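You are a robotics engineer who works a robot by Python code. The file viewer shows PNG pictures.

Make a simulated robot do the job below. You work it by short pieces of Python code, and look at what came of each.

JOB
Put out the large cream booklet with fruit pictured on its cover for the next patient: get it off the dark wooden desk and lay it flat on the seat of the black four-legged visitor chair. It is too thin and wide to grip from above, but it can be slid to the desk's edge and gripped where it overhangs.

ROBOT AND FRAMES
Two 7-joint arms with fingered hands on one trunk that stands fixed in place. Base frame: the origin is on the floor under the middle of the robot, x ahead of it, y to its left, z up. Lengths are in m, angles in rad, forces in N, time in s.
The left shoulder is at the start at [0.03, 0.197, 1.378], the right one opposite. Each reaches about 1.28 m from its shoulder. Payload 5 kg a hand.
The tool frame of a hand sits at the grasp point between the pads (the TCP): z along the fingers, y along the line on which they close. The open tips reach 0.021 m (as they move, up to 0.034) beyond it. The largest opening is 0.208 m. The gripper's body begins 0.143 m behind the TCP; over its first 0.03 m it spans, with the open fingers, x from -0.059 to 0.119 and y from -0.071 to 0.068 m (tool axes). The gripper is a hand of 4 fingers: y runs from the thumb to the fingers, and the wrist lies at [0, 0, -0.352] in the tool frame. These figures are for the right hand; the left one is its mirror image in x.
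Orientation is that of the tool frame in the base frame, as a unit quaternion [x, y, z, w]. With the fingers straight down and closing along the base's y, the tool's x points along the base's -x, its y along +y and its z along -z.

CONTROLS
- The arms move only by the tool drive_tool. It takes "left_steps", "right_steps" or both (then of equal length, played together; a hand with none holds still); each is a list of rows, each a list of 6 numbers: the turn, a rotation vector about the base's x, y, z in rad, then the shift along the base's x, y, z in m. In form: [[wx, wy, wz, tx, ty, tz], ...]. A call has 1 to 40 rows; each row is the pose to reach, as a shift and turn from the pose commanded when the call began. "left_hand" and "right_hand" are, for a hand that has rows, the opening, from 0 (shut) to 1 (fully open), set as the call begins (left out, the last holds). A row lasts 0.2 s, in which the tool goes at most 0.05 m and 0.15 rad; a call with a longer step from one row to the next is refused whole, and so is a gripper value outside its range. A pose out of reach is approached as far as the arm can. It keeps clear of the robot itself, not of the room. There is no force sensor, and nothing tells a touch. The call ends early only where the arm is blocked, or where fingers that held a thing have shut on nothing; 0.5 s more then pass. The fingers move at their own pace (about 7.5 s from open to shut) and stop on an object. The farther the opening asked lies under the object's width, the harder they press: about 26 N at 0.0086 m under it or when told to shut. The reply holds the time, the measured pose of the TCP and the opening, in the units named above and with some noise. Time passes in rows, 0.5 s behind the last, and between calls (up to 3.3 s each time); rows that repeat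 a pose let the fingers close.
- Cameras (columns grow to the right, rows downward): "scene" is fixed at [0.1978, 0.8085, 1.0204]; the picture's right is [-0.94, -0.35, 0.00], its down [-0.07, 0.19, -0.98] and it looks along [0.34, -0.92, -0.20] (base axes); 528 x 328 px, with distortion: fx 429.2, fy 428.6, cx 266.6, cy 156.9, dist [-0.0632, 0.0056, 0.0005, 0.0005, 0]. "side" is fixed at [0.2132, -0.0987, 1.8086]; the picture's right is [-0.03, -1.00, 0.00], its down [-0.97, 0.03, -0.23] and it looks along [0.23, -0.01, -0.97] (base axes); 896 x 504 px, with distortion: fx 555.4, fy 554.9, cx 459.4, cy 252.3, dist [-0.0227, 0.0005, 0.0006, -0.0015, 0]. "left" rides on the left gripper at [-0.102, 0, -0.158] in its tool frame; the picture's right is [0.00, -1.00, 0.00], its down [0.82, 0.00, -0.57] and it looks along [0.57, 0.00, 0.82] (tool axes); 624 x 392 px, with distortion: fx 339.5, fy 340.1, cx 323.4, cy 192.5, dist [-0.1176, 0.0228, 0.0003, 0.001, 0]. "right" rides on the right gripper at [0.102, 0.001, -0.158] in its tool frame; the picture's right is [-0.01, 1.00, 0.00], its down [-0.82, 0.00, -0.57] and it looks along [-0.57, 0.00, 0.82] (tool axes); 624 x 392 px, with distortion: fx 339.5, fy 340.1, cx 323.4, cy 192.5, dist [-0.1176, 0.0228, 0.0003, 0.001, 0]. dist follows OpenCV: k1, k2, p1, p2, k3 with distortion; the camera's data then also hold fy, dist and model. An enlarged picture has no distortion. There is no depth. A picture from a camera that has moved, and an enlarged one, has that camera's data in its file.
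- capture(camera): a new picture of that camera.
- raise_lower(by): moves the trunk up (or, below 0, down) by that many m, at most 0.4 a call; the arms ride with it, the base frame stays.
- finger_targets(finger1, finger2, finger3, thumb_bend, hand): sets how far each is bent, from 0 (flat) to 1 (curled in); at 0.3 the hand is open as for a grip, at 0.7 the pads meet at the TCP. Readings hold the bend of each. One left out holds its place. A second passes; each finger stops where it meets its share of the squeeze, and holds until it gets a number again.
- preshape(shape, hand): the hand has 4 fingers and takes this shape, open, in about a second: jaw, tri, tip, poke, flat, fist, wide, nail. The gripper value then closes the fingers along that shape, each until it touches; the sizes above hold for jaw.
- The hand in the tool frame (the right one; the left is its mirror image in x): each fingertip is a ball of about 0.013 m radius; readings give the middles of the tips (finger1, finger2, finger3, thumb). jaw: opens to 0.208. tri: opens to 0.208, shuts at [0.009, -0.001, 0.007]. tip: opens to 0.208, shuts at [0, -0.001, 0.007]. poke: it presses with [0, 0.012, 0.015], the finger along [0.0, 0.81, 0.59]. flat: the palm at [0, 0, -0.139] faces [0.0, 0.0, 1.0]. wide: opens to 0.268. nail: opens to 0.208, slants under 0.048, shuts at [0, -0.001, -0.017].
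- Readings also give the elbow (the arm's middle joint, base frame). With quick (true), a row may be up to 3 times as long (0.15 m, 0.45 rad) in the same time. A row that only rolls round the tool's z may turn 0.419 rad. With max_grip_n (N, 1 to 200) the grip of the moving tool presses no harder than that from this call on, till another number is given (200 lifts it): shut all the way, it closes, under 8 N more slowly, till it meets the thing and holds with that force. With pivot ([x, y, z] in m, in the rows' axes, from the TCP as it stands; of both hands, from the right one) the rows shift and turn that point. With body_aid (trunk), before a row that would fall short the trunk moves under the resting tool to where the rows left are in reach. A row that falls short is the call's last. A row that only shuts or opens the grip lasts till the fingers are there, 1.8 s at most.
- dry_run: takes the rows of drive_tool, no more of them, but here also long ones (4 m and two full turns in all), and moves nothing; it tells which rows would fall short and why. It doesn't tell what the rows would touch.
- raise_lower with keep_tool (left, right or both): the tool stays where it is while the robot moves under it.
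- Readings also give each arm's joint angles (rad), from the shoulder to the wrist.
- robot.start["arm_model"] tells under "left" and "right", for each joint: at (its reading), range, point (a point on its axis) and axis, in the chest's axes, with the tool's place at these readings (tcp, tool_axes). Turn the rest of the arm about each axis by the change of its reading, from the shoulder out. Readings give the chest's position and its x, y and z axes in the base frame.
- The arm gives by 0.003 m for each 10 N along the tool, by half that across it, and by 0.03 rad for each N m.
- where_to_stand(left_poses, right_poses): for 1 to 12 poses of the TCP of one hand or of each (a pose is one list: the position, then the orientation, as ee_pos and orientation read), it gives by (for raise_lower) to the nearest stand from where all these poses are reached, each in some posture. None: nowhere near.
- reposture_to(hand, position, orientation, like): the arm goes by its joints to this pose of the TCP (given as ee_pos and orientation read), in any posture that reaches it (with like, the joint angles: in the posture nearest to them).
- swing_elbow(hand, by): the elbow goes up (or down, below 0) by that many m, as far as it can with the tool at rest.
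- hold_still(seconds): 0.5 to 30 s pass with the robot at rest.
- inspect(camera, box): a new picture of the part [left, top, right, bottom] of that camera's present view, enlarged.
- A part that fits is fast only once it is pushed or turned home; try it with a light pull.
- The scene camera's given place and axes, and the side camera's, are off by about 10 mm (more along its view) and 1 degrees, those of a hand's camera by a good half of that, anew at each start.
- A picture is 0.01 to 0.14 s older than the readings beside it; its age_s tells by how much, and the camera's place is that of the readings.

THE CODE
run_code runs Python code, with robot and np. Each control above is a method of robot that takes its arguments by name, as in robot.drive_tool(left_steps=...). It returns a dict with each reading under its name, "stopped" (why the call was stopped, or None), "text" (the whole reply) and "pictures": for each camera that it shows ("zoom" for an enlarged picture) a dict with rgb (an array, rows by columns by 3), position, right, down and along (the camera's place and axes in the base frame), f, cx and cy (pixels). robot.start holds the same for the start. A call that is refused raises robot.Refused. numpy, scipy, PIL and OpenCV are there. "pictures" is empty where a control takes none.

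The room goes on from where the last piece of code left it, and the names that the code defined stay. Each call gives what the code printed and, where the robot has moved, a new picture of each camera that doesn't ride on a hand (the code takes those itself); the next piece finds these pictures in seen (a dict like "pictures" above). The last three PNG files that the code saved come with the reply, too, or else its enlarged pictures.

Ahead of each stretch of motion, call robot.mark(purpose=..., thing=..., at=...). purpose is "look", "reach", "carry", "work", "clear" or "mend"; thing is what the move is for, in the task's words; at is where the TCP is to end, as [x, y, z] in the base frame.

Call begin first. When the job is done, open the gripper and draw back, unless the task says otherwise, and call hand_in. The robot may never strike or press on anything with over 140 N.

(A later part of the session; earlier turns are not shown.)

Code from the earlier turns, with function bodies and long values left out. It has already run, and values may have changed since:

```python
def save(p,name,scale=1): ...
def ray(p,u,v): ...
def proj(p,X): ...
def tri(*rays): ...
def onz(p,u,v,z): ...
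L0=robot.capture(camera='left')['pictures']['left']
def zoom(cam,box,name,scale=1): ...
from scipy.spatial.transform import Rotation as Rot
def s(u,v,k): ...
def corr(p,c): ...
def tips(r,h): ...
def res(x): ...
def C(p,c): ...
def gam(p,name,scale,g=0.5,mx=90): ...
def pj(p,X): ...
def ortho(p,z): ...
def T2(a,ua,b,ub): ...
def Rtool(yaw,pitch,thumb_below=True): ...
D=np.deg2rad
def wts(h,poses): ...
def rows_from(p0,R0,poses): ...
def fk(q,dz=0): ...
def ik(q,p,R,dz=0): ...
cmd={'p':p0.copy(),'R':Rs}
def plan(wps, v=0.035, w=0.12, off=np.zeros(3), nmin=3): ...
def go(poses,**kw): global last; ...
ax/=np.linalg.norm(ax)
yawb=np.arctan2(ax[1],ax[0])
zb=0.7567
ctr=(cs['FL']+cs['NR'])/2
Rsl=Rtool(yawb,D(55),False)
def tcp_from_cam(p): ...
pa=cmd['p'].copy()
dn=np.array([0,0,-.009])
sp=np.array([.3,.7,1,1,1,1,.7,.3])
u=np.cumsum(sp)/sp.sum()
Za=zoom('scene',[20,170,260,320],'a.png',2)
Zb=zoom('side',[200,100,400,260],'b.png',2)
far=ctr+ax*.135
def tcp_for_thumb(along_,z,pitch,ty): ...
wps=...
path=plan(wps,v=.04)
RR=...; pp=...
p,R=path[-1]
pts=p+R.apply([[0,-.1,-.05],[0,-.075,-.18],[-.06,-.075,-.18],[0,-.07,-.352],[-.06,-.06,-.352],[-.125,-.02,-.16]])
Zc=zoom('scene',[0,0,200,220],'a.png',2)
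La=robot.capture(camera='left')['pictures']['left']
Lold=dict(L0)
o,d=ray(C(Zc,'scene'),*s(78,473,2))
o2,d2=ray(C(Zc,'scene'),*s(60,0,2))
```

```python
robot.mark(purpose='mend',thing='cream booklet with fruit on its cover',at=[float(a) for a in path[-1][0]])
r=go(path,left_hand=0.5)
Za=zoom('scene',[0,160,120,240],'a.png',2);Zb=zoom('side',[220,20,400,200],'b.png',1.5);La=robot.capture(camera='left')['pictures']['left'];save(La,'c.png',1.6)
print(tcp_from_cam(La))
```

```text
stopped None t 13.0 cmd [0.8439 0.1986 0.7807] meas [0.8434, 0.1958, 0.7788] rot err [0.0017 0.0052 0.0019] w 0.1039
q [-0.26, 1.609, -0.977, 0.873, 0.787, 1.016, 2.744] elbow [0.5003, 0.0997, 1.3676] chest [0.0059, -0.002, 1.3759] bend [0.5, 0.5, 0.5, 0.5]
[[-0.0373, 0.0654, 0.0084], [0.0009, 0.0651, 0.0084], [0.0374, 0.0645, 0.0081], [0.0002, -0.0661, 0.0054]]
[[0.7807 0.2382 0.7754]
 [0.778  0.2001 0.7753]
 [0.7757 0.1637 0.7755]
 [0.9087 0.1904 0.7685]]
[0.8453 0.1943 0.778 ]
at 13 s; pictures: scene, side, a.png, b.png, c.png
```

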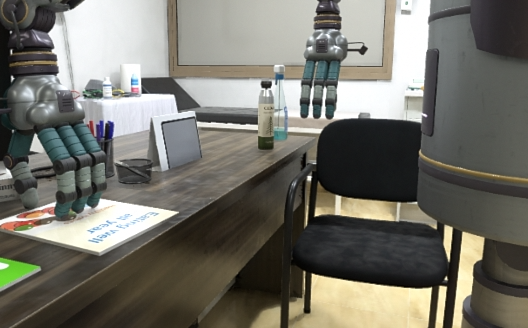

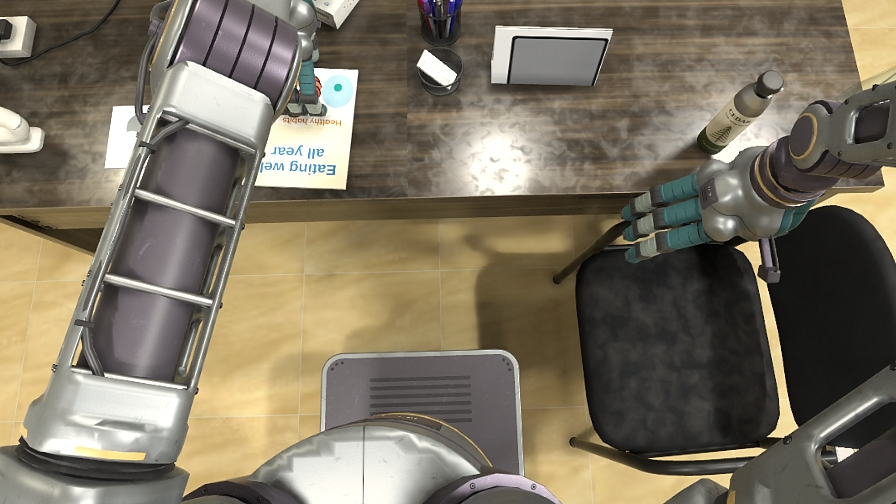

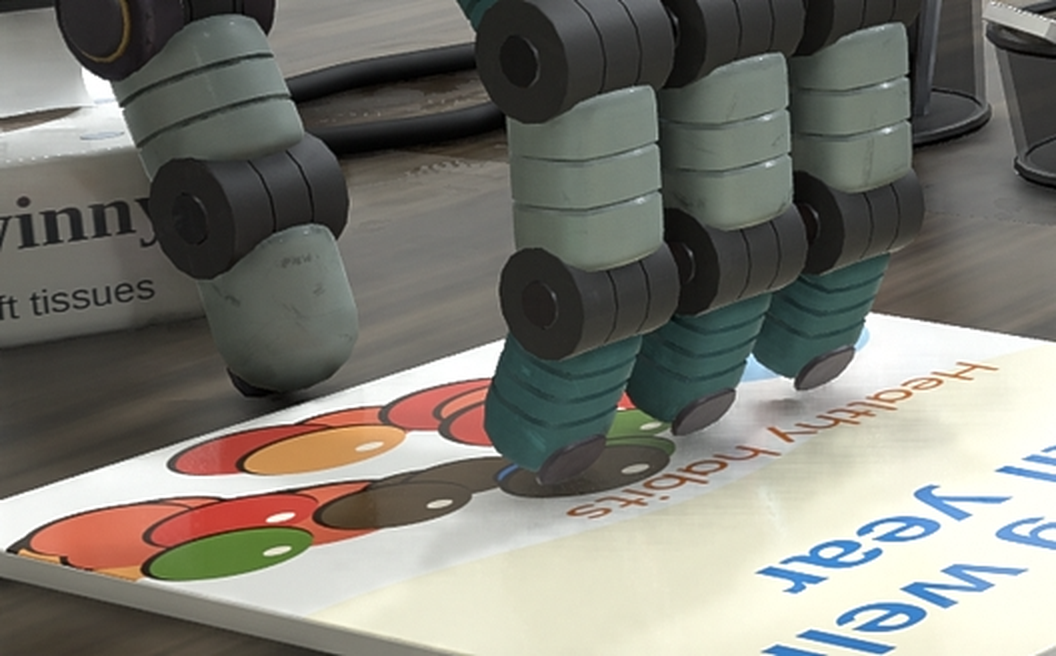

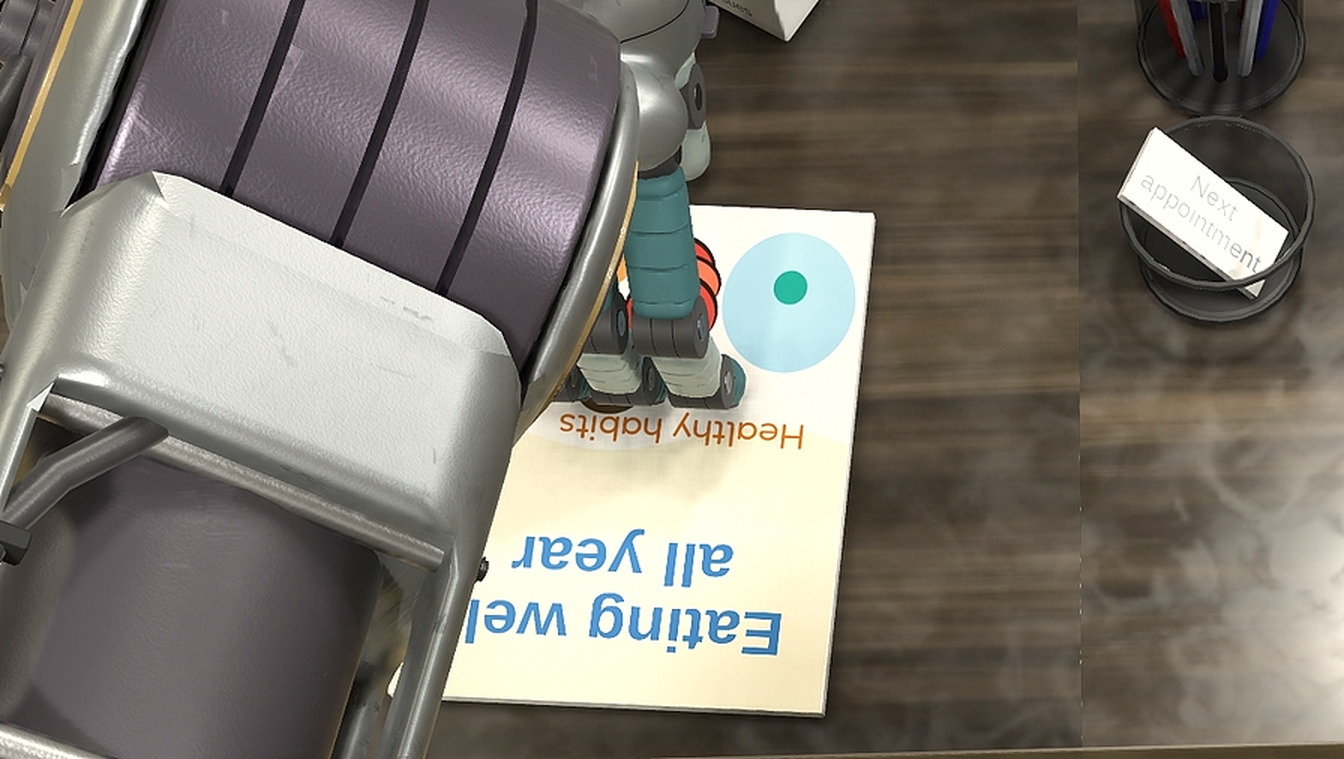

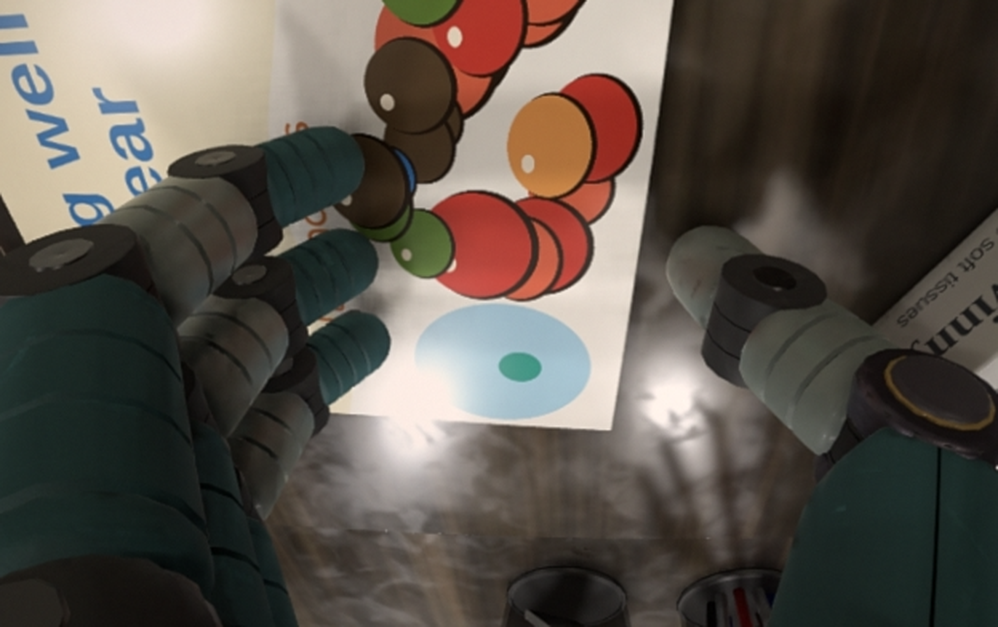

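```python
pa=cmd['p'].copy();Rh=cmd['R'];dn=np.array([0,.003,-.002])
sp=np.array([.4,.5,.8,1,1,1,.8,.5,.25]);u=np.cumsum(sp)/sp.sum()
path=[(pa+dn-ax*.117*k,Rh) for k in u]
robot.mark(purpose='work',thing='cream booklet with fruit on its cover',at=[float(a) for a in path[-1][0]])
r=go(path)
Za=zoom('scene',[0,170,260,320],'a.png',2);Zb=zoom('side',[200,90,400,260],'b.png',2);La=robot.capture(camera='left')['pictures']['left'];save(La,'c.png',1.6)
```

```text
stopped None t 15.2 cmd [0.7273 0.2111 0.7787] meas [0.7291, 0.209, 0.7787] rot err [-0.0018 -0.0117  0.0034] w 0.105
q [-0.398, 1.449, -0.883, 1.414, 0.888, 0.723, 2.473] elbow [0.4839, 0.0622, 1.4603] chest [0.0055, -0.0029, 1.3767] bend [0.5, 0.5, 0.5, 0.5]
[[-0.0373, 0.0654, 0.0084], [0.0009, 0.0651, 0.0084], [0.0374, 0.0645, 0.0081], [0.0005, -0.0672, 0.0064]]
[[0.6664 0.2513 0.7741]
 [0.6638 0.2132 0.7741]
 [0.6615 0.1767 0.7744]
 [0.7956 0.2033 0.7684]]
at 15 s; pictures: scene, side, a.png, b.png, c.png
```

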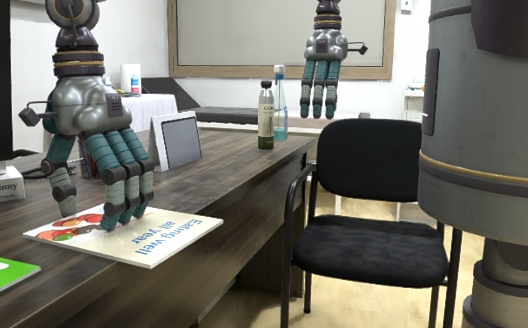

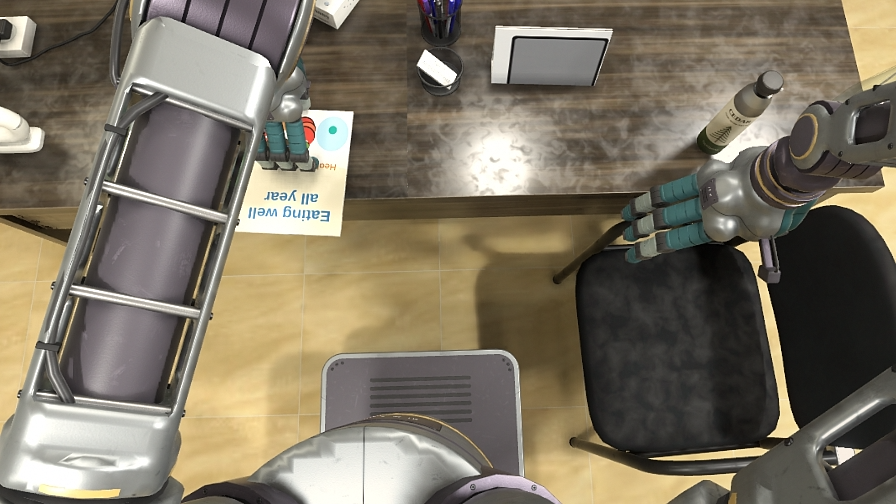

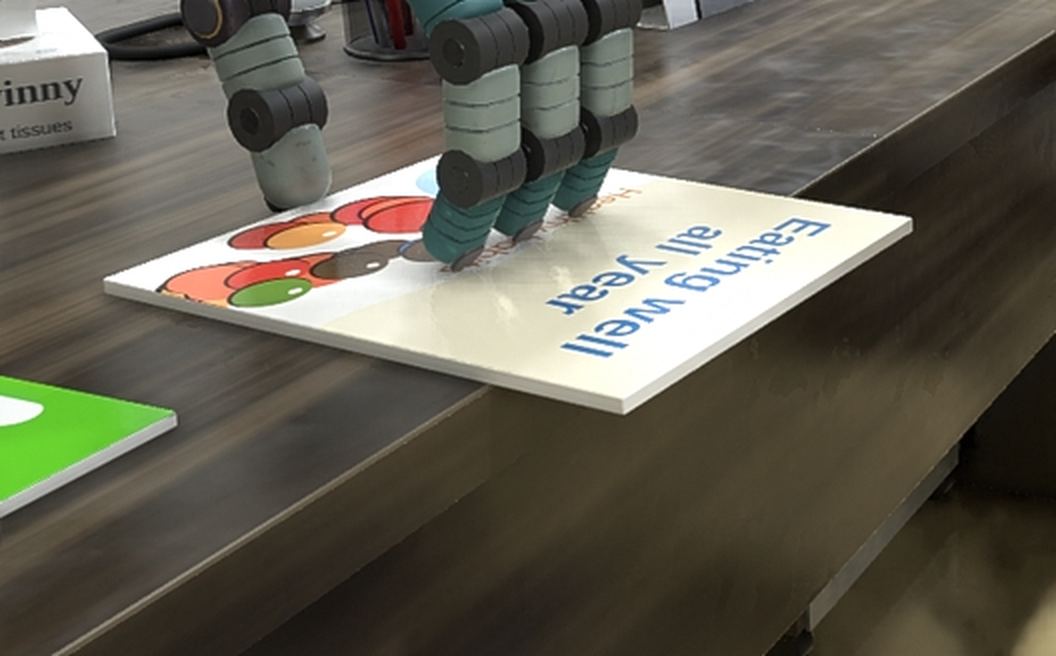

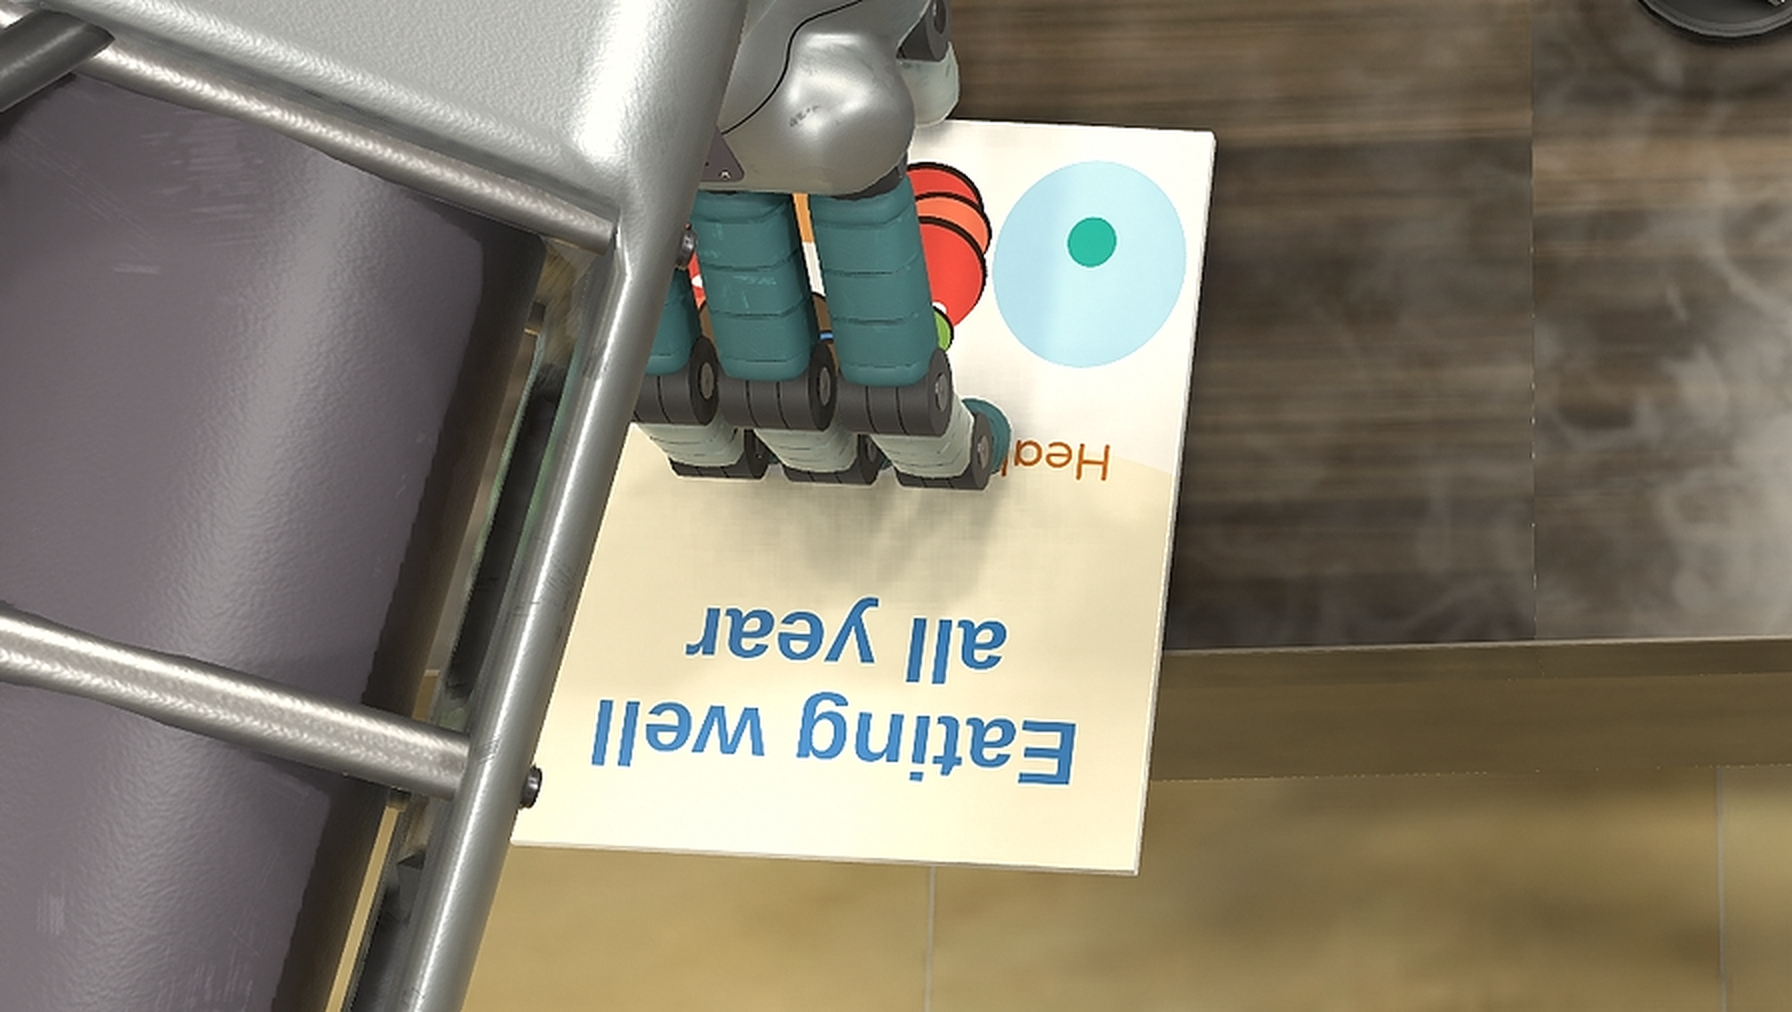

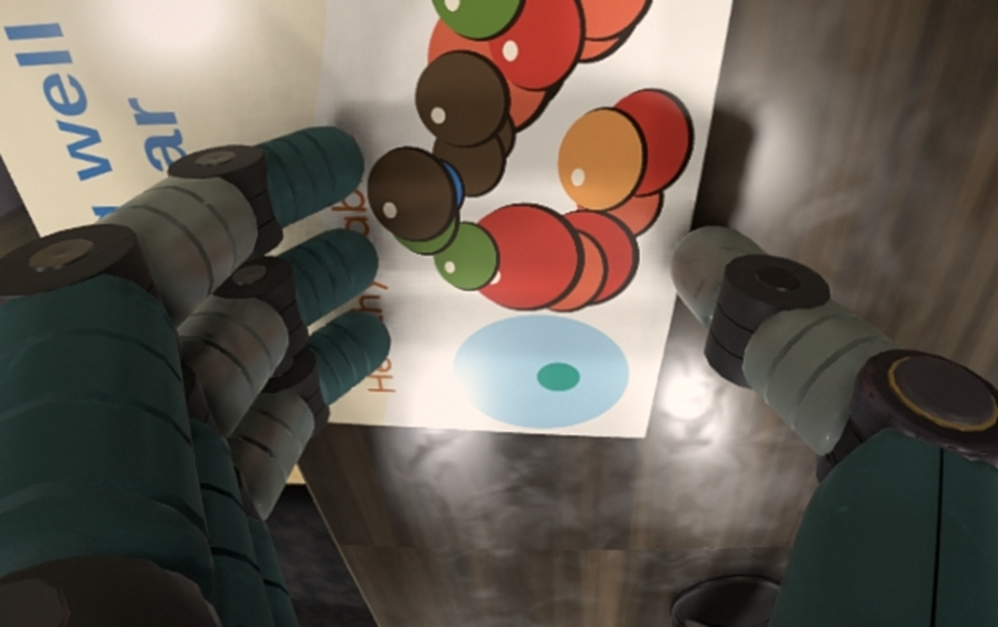

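```python
NL=onz(C(Za,'scene'),*s(623,400,2),zb);NR,e=tri(ray(C(Za,'scene'),*s(912,217,2)),ray(C(Zb,'side'),*s(1135,871,2)));FR=onz(C(Zb,'side'),*s(1213,132,2),zb);FL=onz(C(Za,'scene'),*s(103,280,2),zb)
print(NL,NR,e,FR,FL)
ctr=(NL+NR+FR+FL)/4;ax=FR+FL-NL-NR;ax[2]=0;ax/=np.linalg.norm(ax);yawb=np.arctan2(ax[1],ax[0]);near=ctr-ax*.135;print(ctr,near,np.rad2deg(yawb))
def at(al,z): p=near+ax*al;p[2]=z;return p
wps=[(cmd['p']+[-.004,0,.025],Rtool(yawb,D(90),False)),(at(.09,.825),Rtool(yawb,D(68),False)),(at(-.01,.797),Rtool(yawb,D(46),False)),(at(-.025,.762),Rtool(yawb,D(32),False)),(at(.005,.755),Rtool(yawb,D(16),False)),(at(.036,.7537),Rtool(yawb,D(2),False))]
path=plan(wps,v=.036,w=.11)
pp,RR=cmd['p'],cmd['R']
for i,(p,R) in enumerate(path):
    hw=max(.044,.065-.104*.2*(i+1)/7.5)
    f=p+R.apply([[0,hw,.009],[0,-hw-.002,.006]])
    d=[np.hypot(max(0,-(a-near)@ax),a[2]-.7537) for a in f]
    print(i,p,round(np.linalg.norm(p-pp),3),round((R*RR.inv()).magnitude(),3),f[0],f[1],np.round(d,3));pp,RR=p,R
print(robot.dry_run(left_steps=rows_from(cmd['p'],cmd['R'],path))['text'])
more=[([.52,.21,.81],Rtool(D(-12),D(2),False)),([.44,.05,.82],Rtool(D(-55),D(4),False)),([.34,-.17,.80],Rtool(D(-88),D(8),False)),([.32,-.3,.76],Rtool(D(-90),D(10),False))]
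print(robot.dry_run(left_steps=rows_from(cmd['p'],cmd['R'],path+more))['text'])
```

```text
[0.5271 0.3315 0.7567] [0.5122 0.1205 0.757 ] [np.float64(6.09690024821456e-05), np.float64(6.096900248216107e-05)] [0.7816 0.0991 0.7567] [0.7961 0.31   0.7567]
[0.6542 0.2153 0.7568] [0.5197 0.226  0.7568] -4.55561149942172
0 [0.7261 0.2111 0.7926] 0.014 0.032 [0.6638 0.2161 0.786 ] [0.7899 0.2059 0.7842] [0.032 0.03 ]
1 [0.72   0.2112 0.8069] 0.016 0.067 [0.661  0.2159 0.7962] [0.7814 0.2063 0.8027] [0.043 0.049]
2 [0.6943 0.2127 0.8163] 0.027 0.106 [0.6395 0.2171 0.7998] [0.7531 0.208  0.8182] [0.046 0.065]
3 [0.6565 0.2154 0.8223] 0.038 0.109 [0.6065 0.2194 0.8005] [0.712  0.2109 0.8299] [0.047 0.076]
4 [0.6186 0.2181 0.8249] 0.038 0.109 [0.5739 0.2217 0.7988] [0.6704 0.214  0.8376] [0.045 0.084]
5 [0.5867 0.2206 0.8233] 0.032 0.108 [0.5475 0.2237 0.7938] [0.6343 0.2168 0.8403] [0.04  0.087]
6 [0.5532 0.2232 0.8164] 0.034 0.108 [0.5197 0.2259 0.7843] [0.5964 0.2198 0.837 ] [0.031 0.083]
7 [0.5246 0.2256 0.8064] 0.03 0.108 [0.496  0.2278 0.7718] [0.5642 0.2224 0.8304] [0.03  0.077]
8 [0.5083 0.2269 0.7953] 0.02 0.108 [0.4835 0.2289 0.7579] [0.545  0.224  0.8235] [0.037 0.07 ]
9 [0.4993 0.2276 0.7777] 0.02 0.108 [0.4787 0.2292 0.7378] [0.5328 0.2249 0.8097] [0.044 0.056]
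10 [0.4948 0.228  0.7628] 0.016 0.108 [0.4786 0.2293 0.7209] [0.5247 0.2256 0.7982] [0.053 0.045]
11 [0.5001 0.2275 0.7586] 0.007 0.108 [0.4885 0.2285 0.7152] [0.526  0.2255 0.797 ] [0.05  0.043]
12 [0.5142 0.2264 0.756 ] 0.014 0.108 [0.5073 0.227  0.7116] [0.5359 0.2247 0.797 ] [0.044 0.043]
13 [0.5281 0.2253 0.7548] 0.014 0.108 [0.5259 0.2255 0.7099] [0.5452 0.2239 0.7978] [0.044 0.044]
14 [0.5414 0.2243 0.754 ] 0.013 0.108 [0.544  0.224  0.7092] [0.5538 0.2233 0.7987] [0.045 0.045]
15 [0.5507 0.2235 0.7537] 0.009 0.072 [0.5566 0.223  0.7092] [0.56   0.2228 0.7992] [0.044 0.045]
16 [0.5556 0.2231 0.7537] 0.005 0.036 [0.563  0.2225 0.7094] [0.5631 0.2225 0.7995] [0.044 0.046]
every row is in reach
left fingertips at the last pose, as now bent (base frame): [[0.565, 0.258, 0.687], [0.562, 0.221, 0.687], [0.559, 0.185, 0.687], [0.565, 0.221, 0.82]]
every row is in reach
left fingertips at the last pose, as now bent (base frame): [[0.358, -0.298, 0.693], [0.321, -0.298, 0.693], [0.284, -0.298, 0.693], [0.321, -0.319, 0.825]]
at 15 s; pictures: scene, side
```

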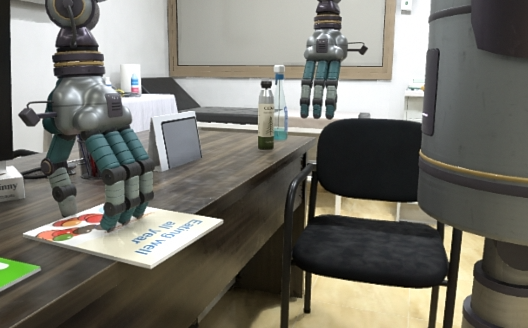

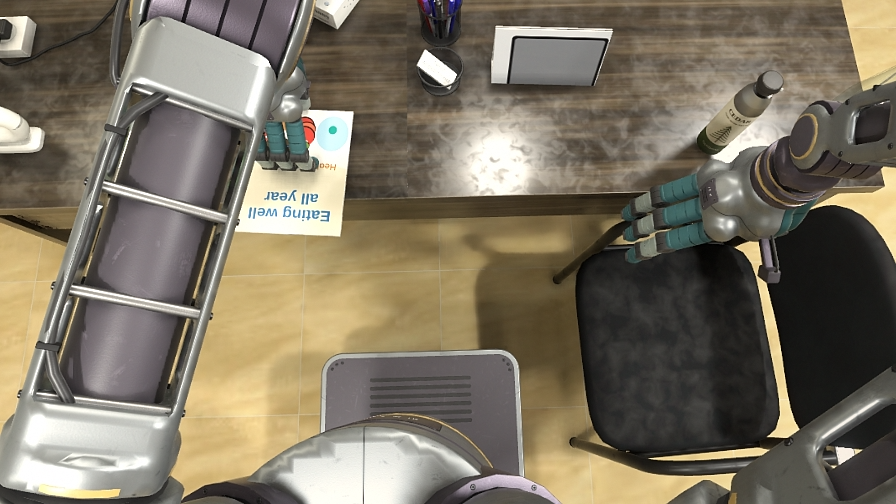

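```python
wps=[(cmd['p']+[-.003,0,.028],Rtool(yawb,D(90),False)),(at(.085,.835),Rtool(yawb,D(68),False)),(at(-.018,.805),Rtool(yawb,D(46),False)),(at(-.03,.764),Rtool(yawb,D(32),False)),(at(.002,.755),Rtool(yawb,D(16),False)),(at(.033,.754),Rtool(yawb,D(2),False))]
path=plan(wps,v=.036,w=.10)
t=robot.dry_run(left_steps=rows_from(cmd['p'],cmd['R'],path))['text'];print(t)
if t.startswith('every row'):
    robot.mark(purpose='reach',thing='cream booklet with fruit on its cover',at=[float(a) for a in path[-1][0]])
    r=go(path,left_hand=0.22)
    Za=zoom('scene',[60,170,300,320],'a.png',2);Zb=zoom('side',[200,90,400,280],'b.png',1.5);La=robot.capture(camera='left')['pictures']['left'];save(La,'c.png',1.6);print(tcp_from_cam(La))
```

```text
every row is in reach
left fingertips at the last pose, as now bent (base frame): [[0.562, 0.259, 0.687], [0.559, 0.222, 0.687], [0.556, 0.185, 0.687], [0.562, 0.221, 0.82]]
stopped None t 20.6 cmd [0.5526 0.2234 0.754 ] meas [0.5521, 0.2225, 0.7536] rot err [-0.0021  0.0062  0.0026] w 0.0456
q [1.021, 1.768, 0.019, 1.817, -1.094, -1.702, 2.391] elbow [0.2723, 0.5186, 1.1155] chest [0.0045, -0.0012, 1.3763] bend [0.61, 0.61, 0.61, 0.61]
[[-0.037, 0.0362, 0.0093], [-0.0007, 0.036, 0.0092], [0.0373, 0.0353, 0.0094], [0.0003, -0.0384, 0.0059]]
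[[0.5627 0.2587 0.717 ]
 [0.5598 0.2225 0.7173]
 [0.5572 0.1846 0.718 ]
 [0.5595 0.2217 0.7917]]
[0.553  0.2226 0.756 ]
at 21 s; pictures: scene, side, a.png, b.png, c.png
```

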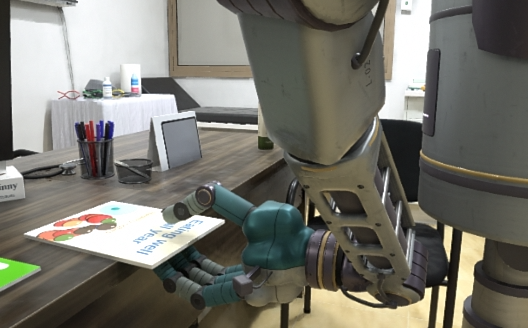

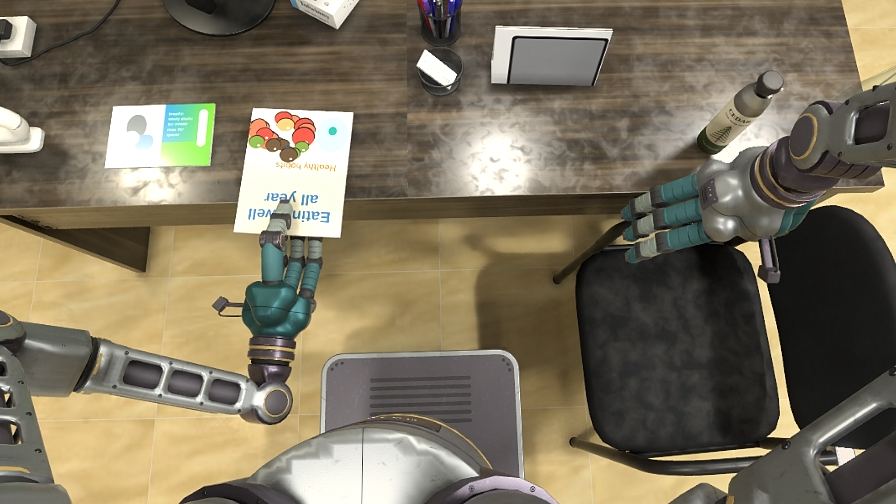

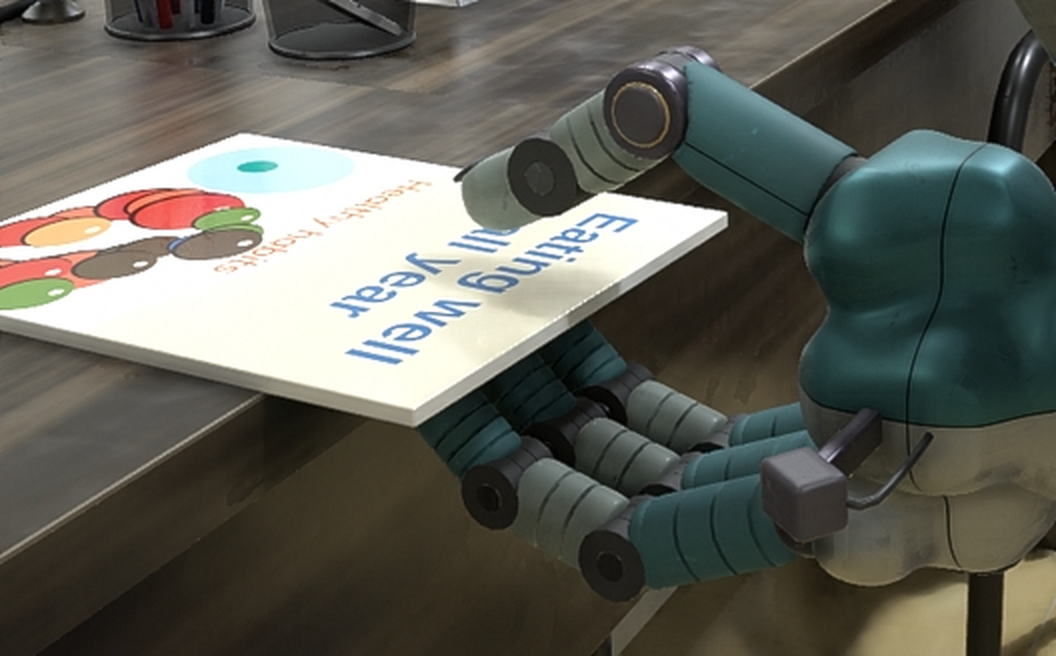

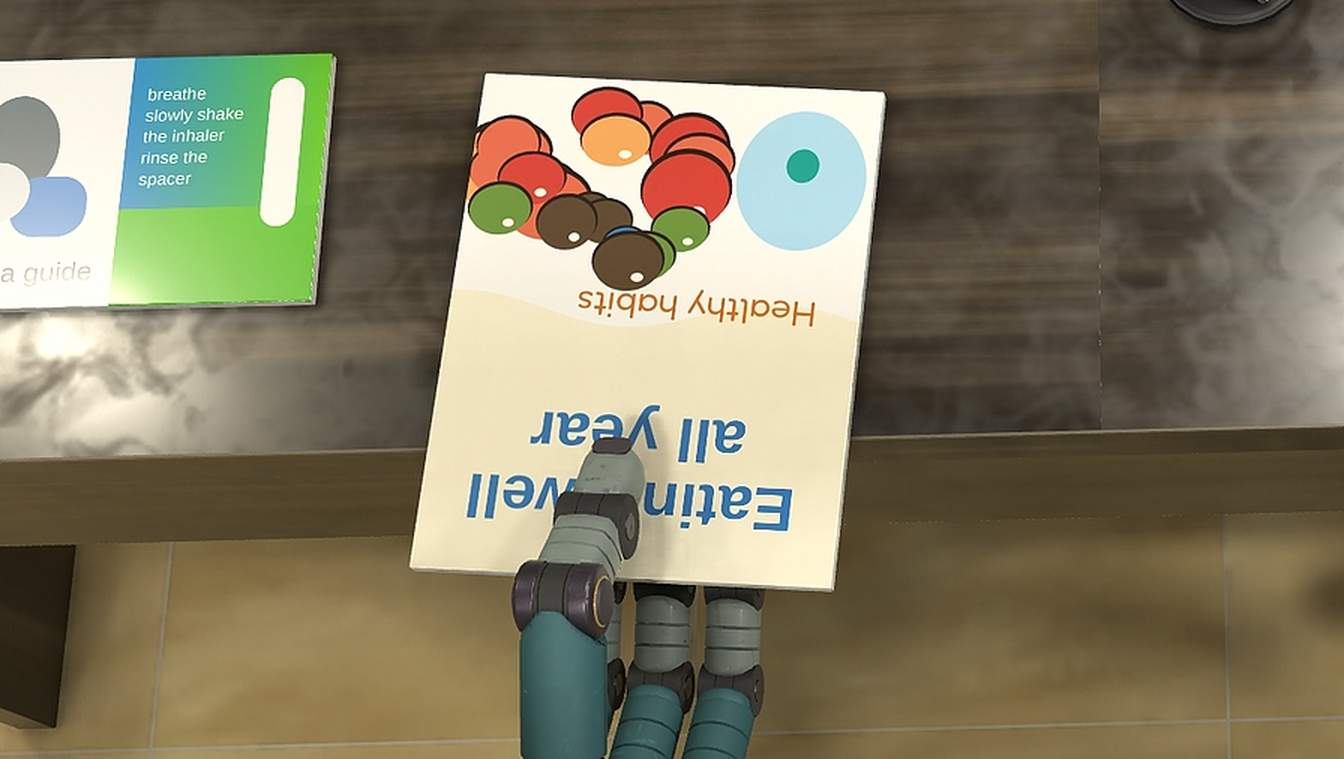

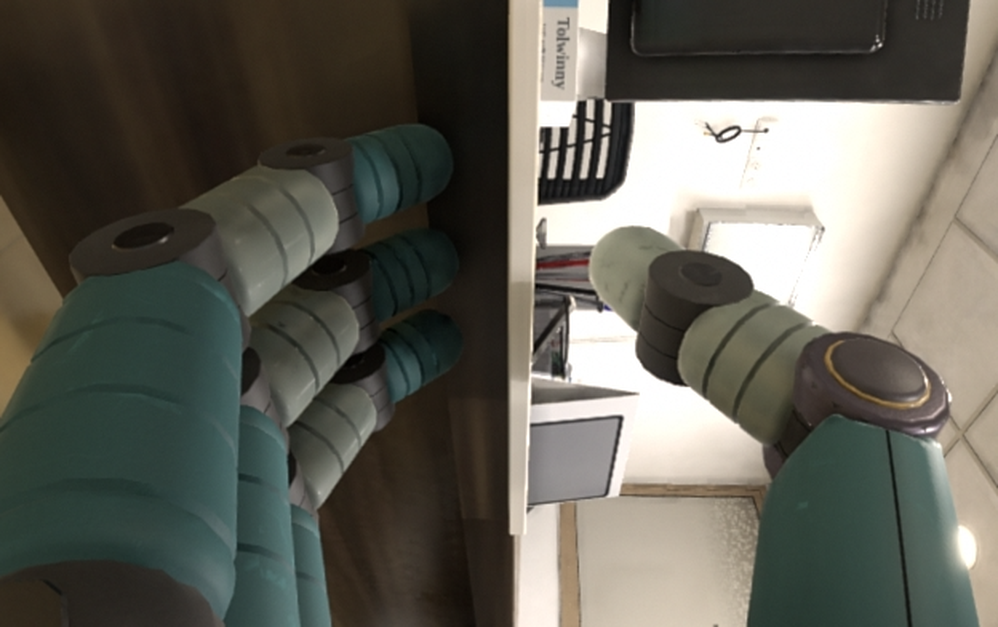

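```python
pg=cmd['p'].copy();Rg=cmd['R']
r=go([(pg,Rg)],left_hand=0.0)
La=robot.capture(camera='left')['pictures']['left'];save(La,'b.png',1.6)
if r['left_gripper_width']<0.0075:
    path=plan([(pg+[-.004,0,.045],Rg)],v=.015,nmin=5)
    robot.mark(purpose='carry',thing='cream booklet with fruit on its cover',at=[float(a) for a in path[-1][0]])
    r=go(path)
Za=zoom('scene',[10,150,300,320],'a.png',2);La=robot.capture(camera='left')['pictures']['left'];save(La,'c.png',1.6)
```

```text
stopped None t 22.8 cmd [0.5526 0.2234 0.754 ] meas [0.5526, 0.2223, 0.7535] rot err [ 0.0035 -0.002   0.0004] w 0.0057
q [1.021, 1.772, 0.019, 1.812, -1.098, -1.705, 2.388] elbow [0.2709, 0.5176, 1.115] chest [0.0046, -0.0011, 1.3762] bend [0.7, 0.7, 0.7, 0.68]
[[-0.0372, 0.0117, 0.0079], [-0.0002, 0.0116, 0.0078], [0.0372, 0.0111, 0.0078], [-0.0007, -0.0183, 0.0044]]
[[0.563  0.2588 0.7417]
 [0.56   0.222  0.7416]
 [0.5571 0.1847 0.742 ]
 [0.5576 0.2225 0.7716]]
stopped None t 24.3 cmd [0.5486 0.2234 0.799 ] meas [0.5486, 0.2217, 0.7968] rot err [0.0019 0.008  0.0005] w 0.0058
q [1.021, 1.698, 0.031, 1.948, -1.094, -1.717, 2.33] elbow [0.2763, 0.5359, 1.1447] chest [0.0045, -0.0011, 1.3763] bend [0.7, 0.7, 0.71, 0.68]
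[[-0.0372, 0.0117, 0.0079], [-0.0002, 0.0116, 0.0078], [0.0372, 0.0111, 0.0078], [0.0001, -0.0183, 0.0057]]
[[0.5589 0.2582 0.7848]
 [0.5559 0.2213 0.7849]
 [0.553  0.1841 0.7853]
 [0.5551 0.2211 0.8148]]
at 24 s; pictures: scene, side, b.png, a.png, c.png
```

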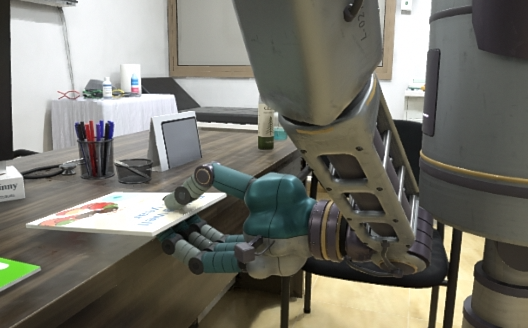

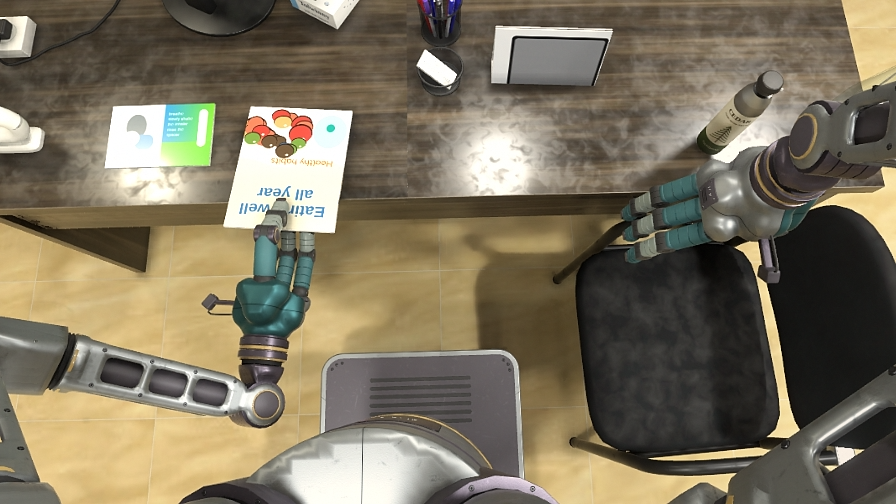

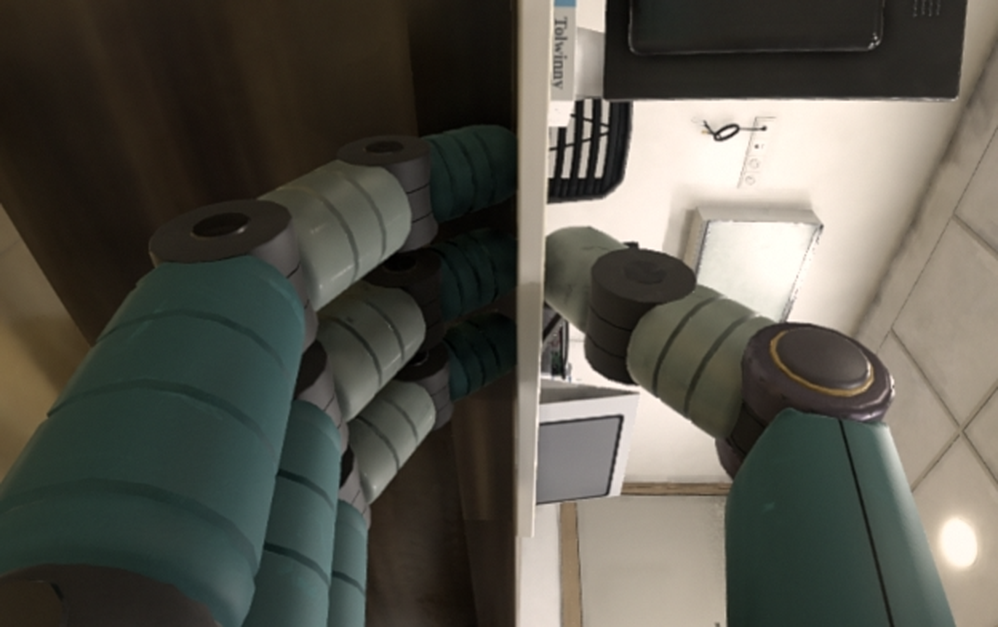

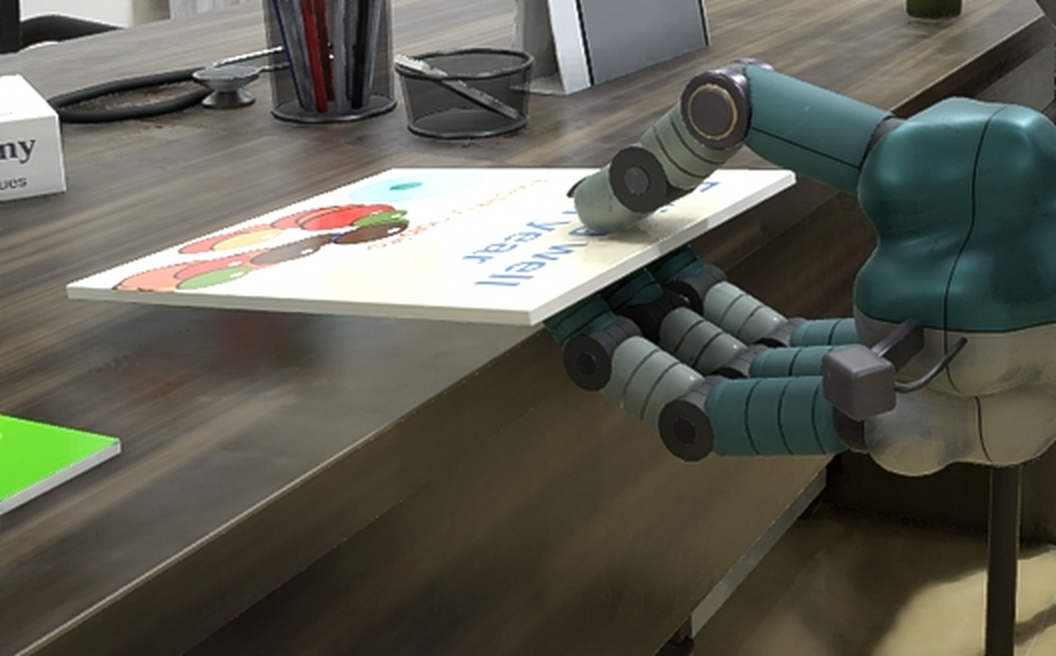

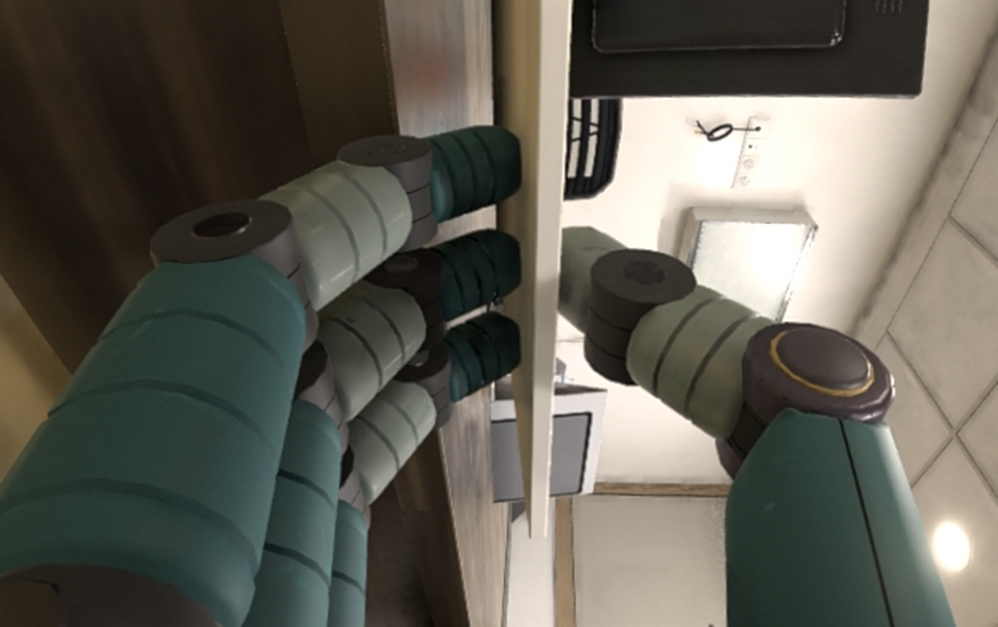

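```python
Zb=zoom('side',[200,90,400,280],'b.png',1.5)
sd_=C(seen['side'],'side')
cor={}
for n,a,b in [('NL',(530,311),(223,226)),('NR',(793,171),(335,232)),('FR',(388,168),(352,110)),('FL',(67,286),(249,107))]:
    cor[n],e=tri(ray(C(Za,'scene'),*s(*a,2)),ray(sd_,*b));print(n,cor[n],e[0])
v=(cor['FL']+cor['FR']-cor['NL']-cor['NR'])/2;print('droop',np.rad2deg(np.arcsin(-v[2]/np.linalg.norm(v))))
Rm_=Rot.from_quat(last['left_orientation']);inh={n:Rm_.inv().apply(c-np.array(last['left_ee_pos'])) for n,c in cor.items()};print(inh)
print(last['right_ee_pos'],last['trunk travel left (down, up)'])
```

```text
NL [0.5236 0.33   0.8063] 0.0010218773925325466
NR [0.5067 0.1191 0.8074] 0.0003931329748910987
FR [0.776  0.0984 0.7757] 0.0012079283198145072
FL [0.7878 0.3092 0.775 ] 0.0007398801995249202
droop 6.713838815688893
{'NL': array([-0.106 , -0.0079, -0.0339]), 'NR': array([ 0.1056, -0.0093, -0.0341]), 'FR': array([0.105 , 0.0107, 0.2371]), 'FL': array([-0.106 ,  0.0119,  0.2323])}
[0.4589, -0.5173, 0.9127] [-0.231, 0.259]
at 24 s; pictures: b.png
```

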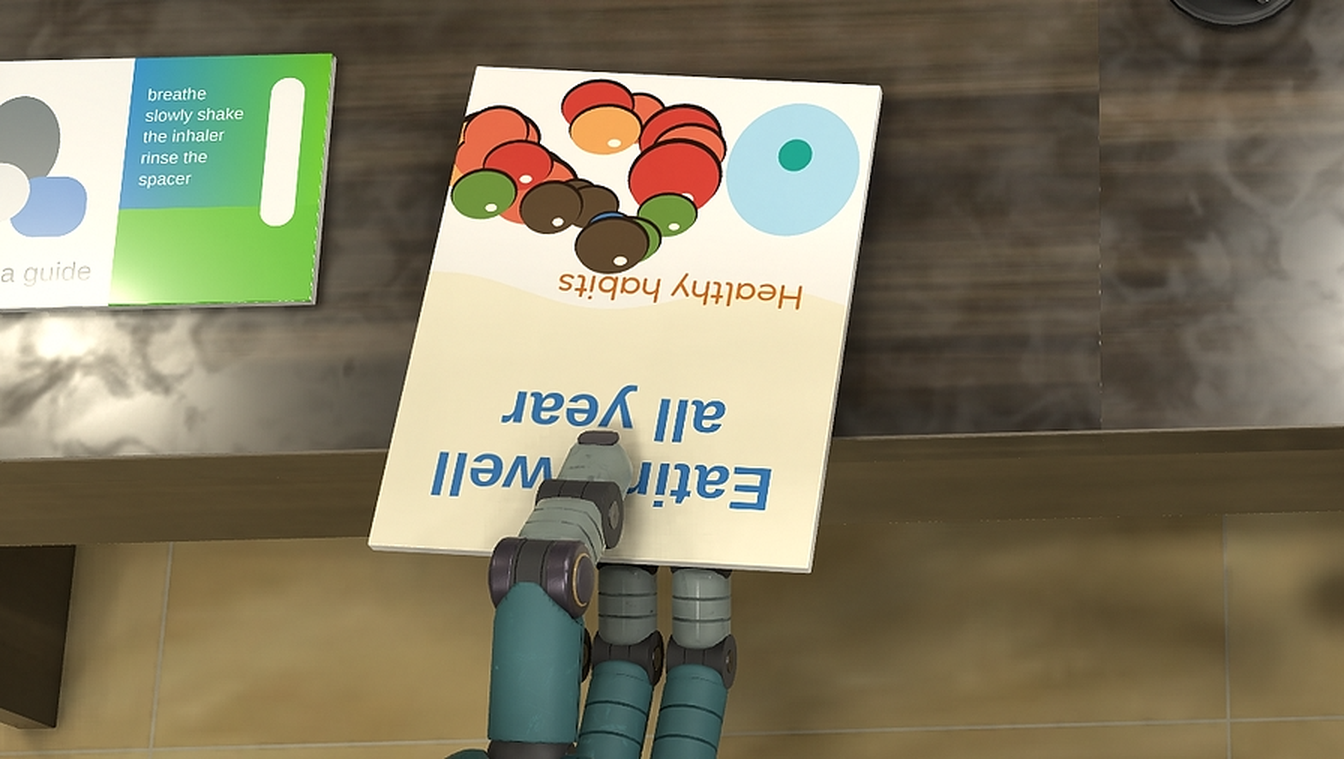

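```python
pm=np.array(last['left_ee_pos'])
for n,uv in [('DIP',(587,361)),('PIP',(686,428)),('PIPbottom',(690,461)),('DIPbottom',(590,391))]:
    o,d=ray(C(Za,'scene'),*s(*uv,2));o=Rm_.inv().apply(o-pm);d=Rm_.inv().apply(d);print(n,o+d*(-.0505-o[0])/d[0])
BK=np.array([inh[n] for n in ('NL','NR','FR','FL')])+[0,.006,0]
wps=[([.52,.185,.83],Rtool(D(-18),D(2),False)),([.43,.06,.835],Rtool(D(-56),D(2),False)),([.33,-.11,.81],Rtool(D(-90),D(4),False))]
path=plan(wps,v=.03,w=.09)
for p,R in path[::2]: print(p,(p+R.apply(BK))[[0,3,2]].round(3).tolist(),(p+R.apply([0,0,-.352])).round(2))
t=robot.dry_run(left_steps=rows_from(cmd['p'],cmd['R'],path))['text'];print(t)
if t.startswith('every row'):
    robot.mark(purpose='carry',thing='cream booklet with fruit on its cover',at=[.32,-.38,.47])
    r=go(path)
    La=robot.capture(camera='left')['pictures']['left'];save(La,'c.png',1.6)
```

```text
DIP [-0.0505  0.0364 -0.0169]
PIP [-0.0505  0.0596 -0.0656]
PIPbottom [-0.0505  0.0743 -0.0666]
DIPbottom [-0.0505  0.05   -0.0174]
[0.5451 0.2187 0.804 ] [[0.523, 0.328, 0.807], [0.787, 0.299, 0.778], [0.769, 0.089, 0.779]] [0.2  0.26 0.82]
[0.5274 0.195  0.8264] [[0.521, 0.306, 0.829], [0.778, 0.239, 0.8], [0.73, 0.034, 0.801]] [0.19 0.28 0.84]
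[0.505  0.1648 0.8317] [[0.519, 0.275, 0.835], [0.76, 0.164, 0.806], [0.676, -0.029, 0.807]] [0.19 0.31 0.84]
[0.4821 0.1341 0.8336] [[0.515, 0.24, 0.837], [0.733, 0.089, 0.808], [0.616, -0.087, 0.809]] [0.19 0.33 0.85]
[0.4582 0.1011 0.8346] [[0.509, 0.2, 0.838], [0.697, 0.013, 0.809], [0.552, -0.14, 0.81]] [0.21 0.35 0.85]
[0.4328 0.0643 0.835 ] [[0.5, 0.153, 0.838], [0.653, -0.064, 0.809], [0.483, -0.19, 0.81]] [0.23 0.35 0.85]
[0.4056 0.0215 0.8327] [[0.487, 0.097, 0.836], [0.6, -0.143, 0.806], [0.411, -0.237, 0.807]] [0.26 0.34 0.85]
[ 0.3766 -0.0274  0.8257] [[0.47, 0.033, 0.829], [0.539, -0.223, 0.797], [0.336, -0.282, 0.797]] [0.29 0.31 0.84]
[ 0.3459 -0.0814  0.8156] [[0.449, -0.039, 0.82], [0.472, -0.302, 0.783], [0.262, -0.325, 0.784]] [0.32 0.27 0.84]
[ 0.33 -0.11  0.81] [[0.436, -0.076, 0.814], [0.436, -0.34, 0.776], [0.225, -0.345, 0.777]] [0.33 0.24 0.83]
every row is in reach
left fingertips at the last pose, as now bent (base frame): [[0.368, -0.118, 0.796], [0.331, -0.119, 0.797], [0.294, -0.119, 0.797], [0.331, -0.118, 0.827]]
stopped None t 28.7 cmd [ 0.33 -0.11  0.81] meas [0.3301, -0.1121, 0.8097] rot err [ 0.008  -0.0028 -0.0001] w 0.0054
q [0.344, 1.644, -0.237, 1.866, -1.782, -1.276, 2.691] elbow [0.4731, 0.3303, 1.2499] chest [0.0053, -0.0019, 1.3772] bend [0.7, 0.7, 0.7, 0.68]
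[[-0.0367, 0.0108, 0.0074], [-0.0002, 0.0116, 0.0078], [0.0372, 0.0111, 0.0078], [0.0001, -0.0183, 0.0057]]
[[ 0.3668 -0.1186  0.7985]
 [ 0.3303 -0.119   0.7975]
 [ 0.2929 -0.119   0.7979]
 [ 0.3299 -0.1192  0.8275]]
at 29 s; pictures: scene, side, c.png
```

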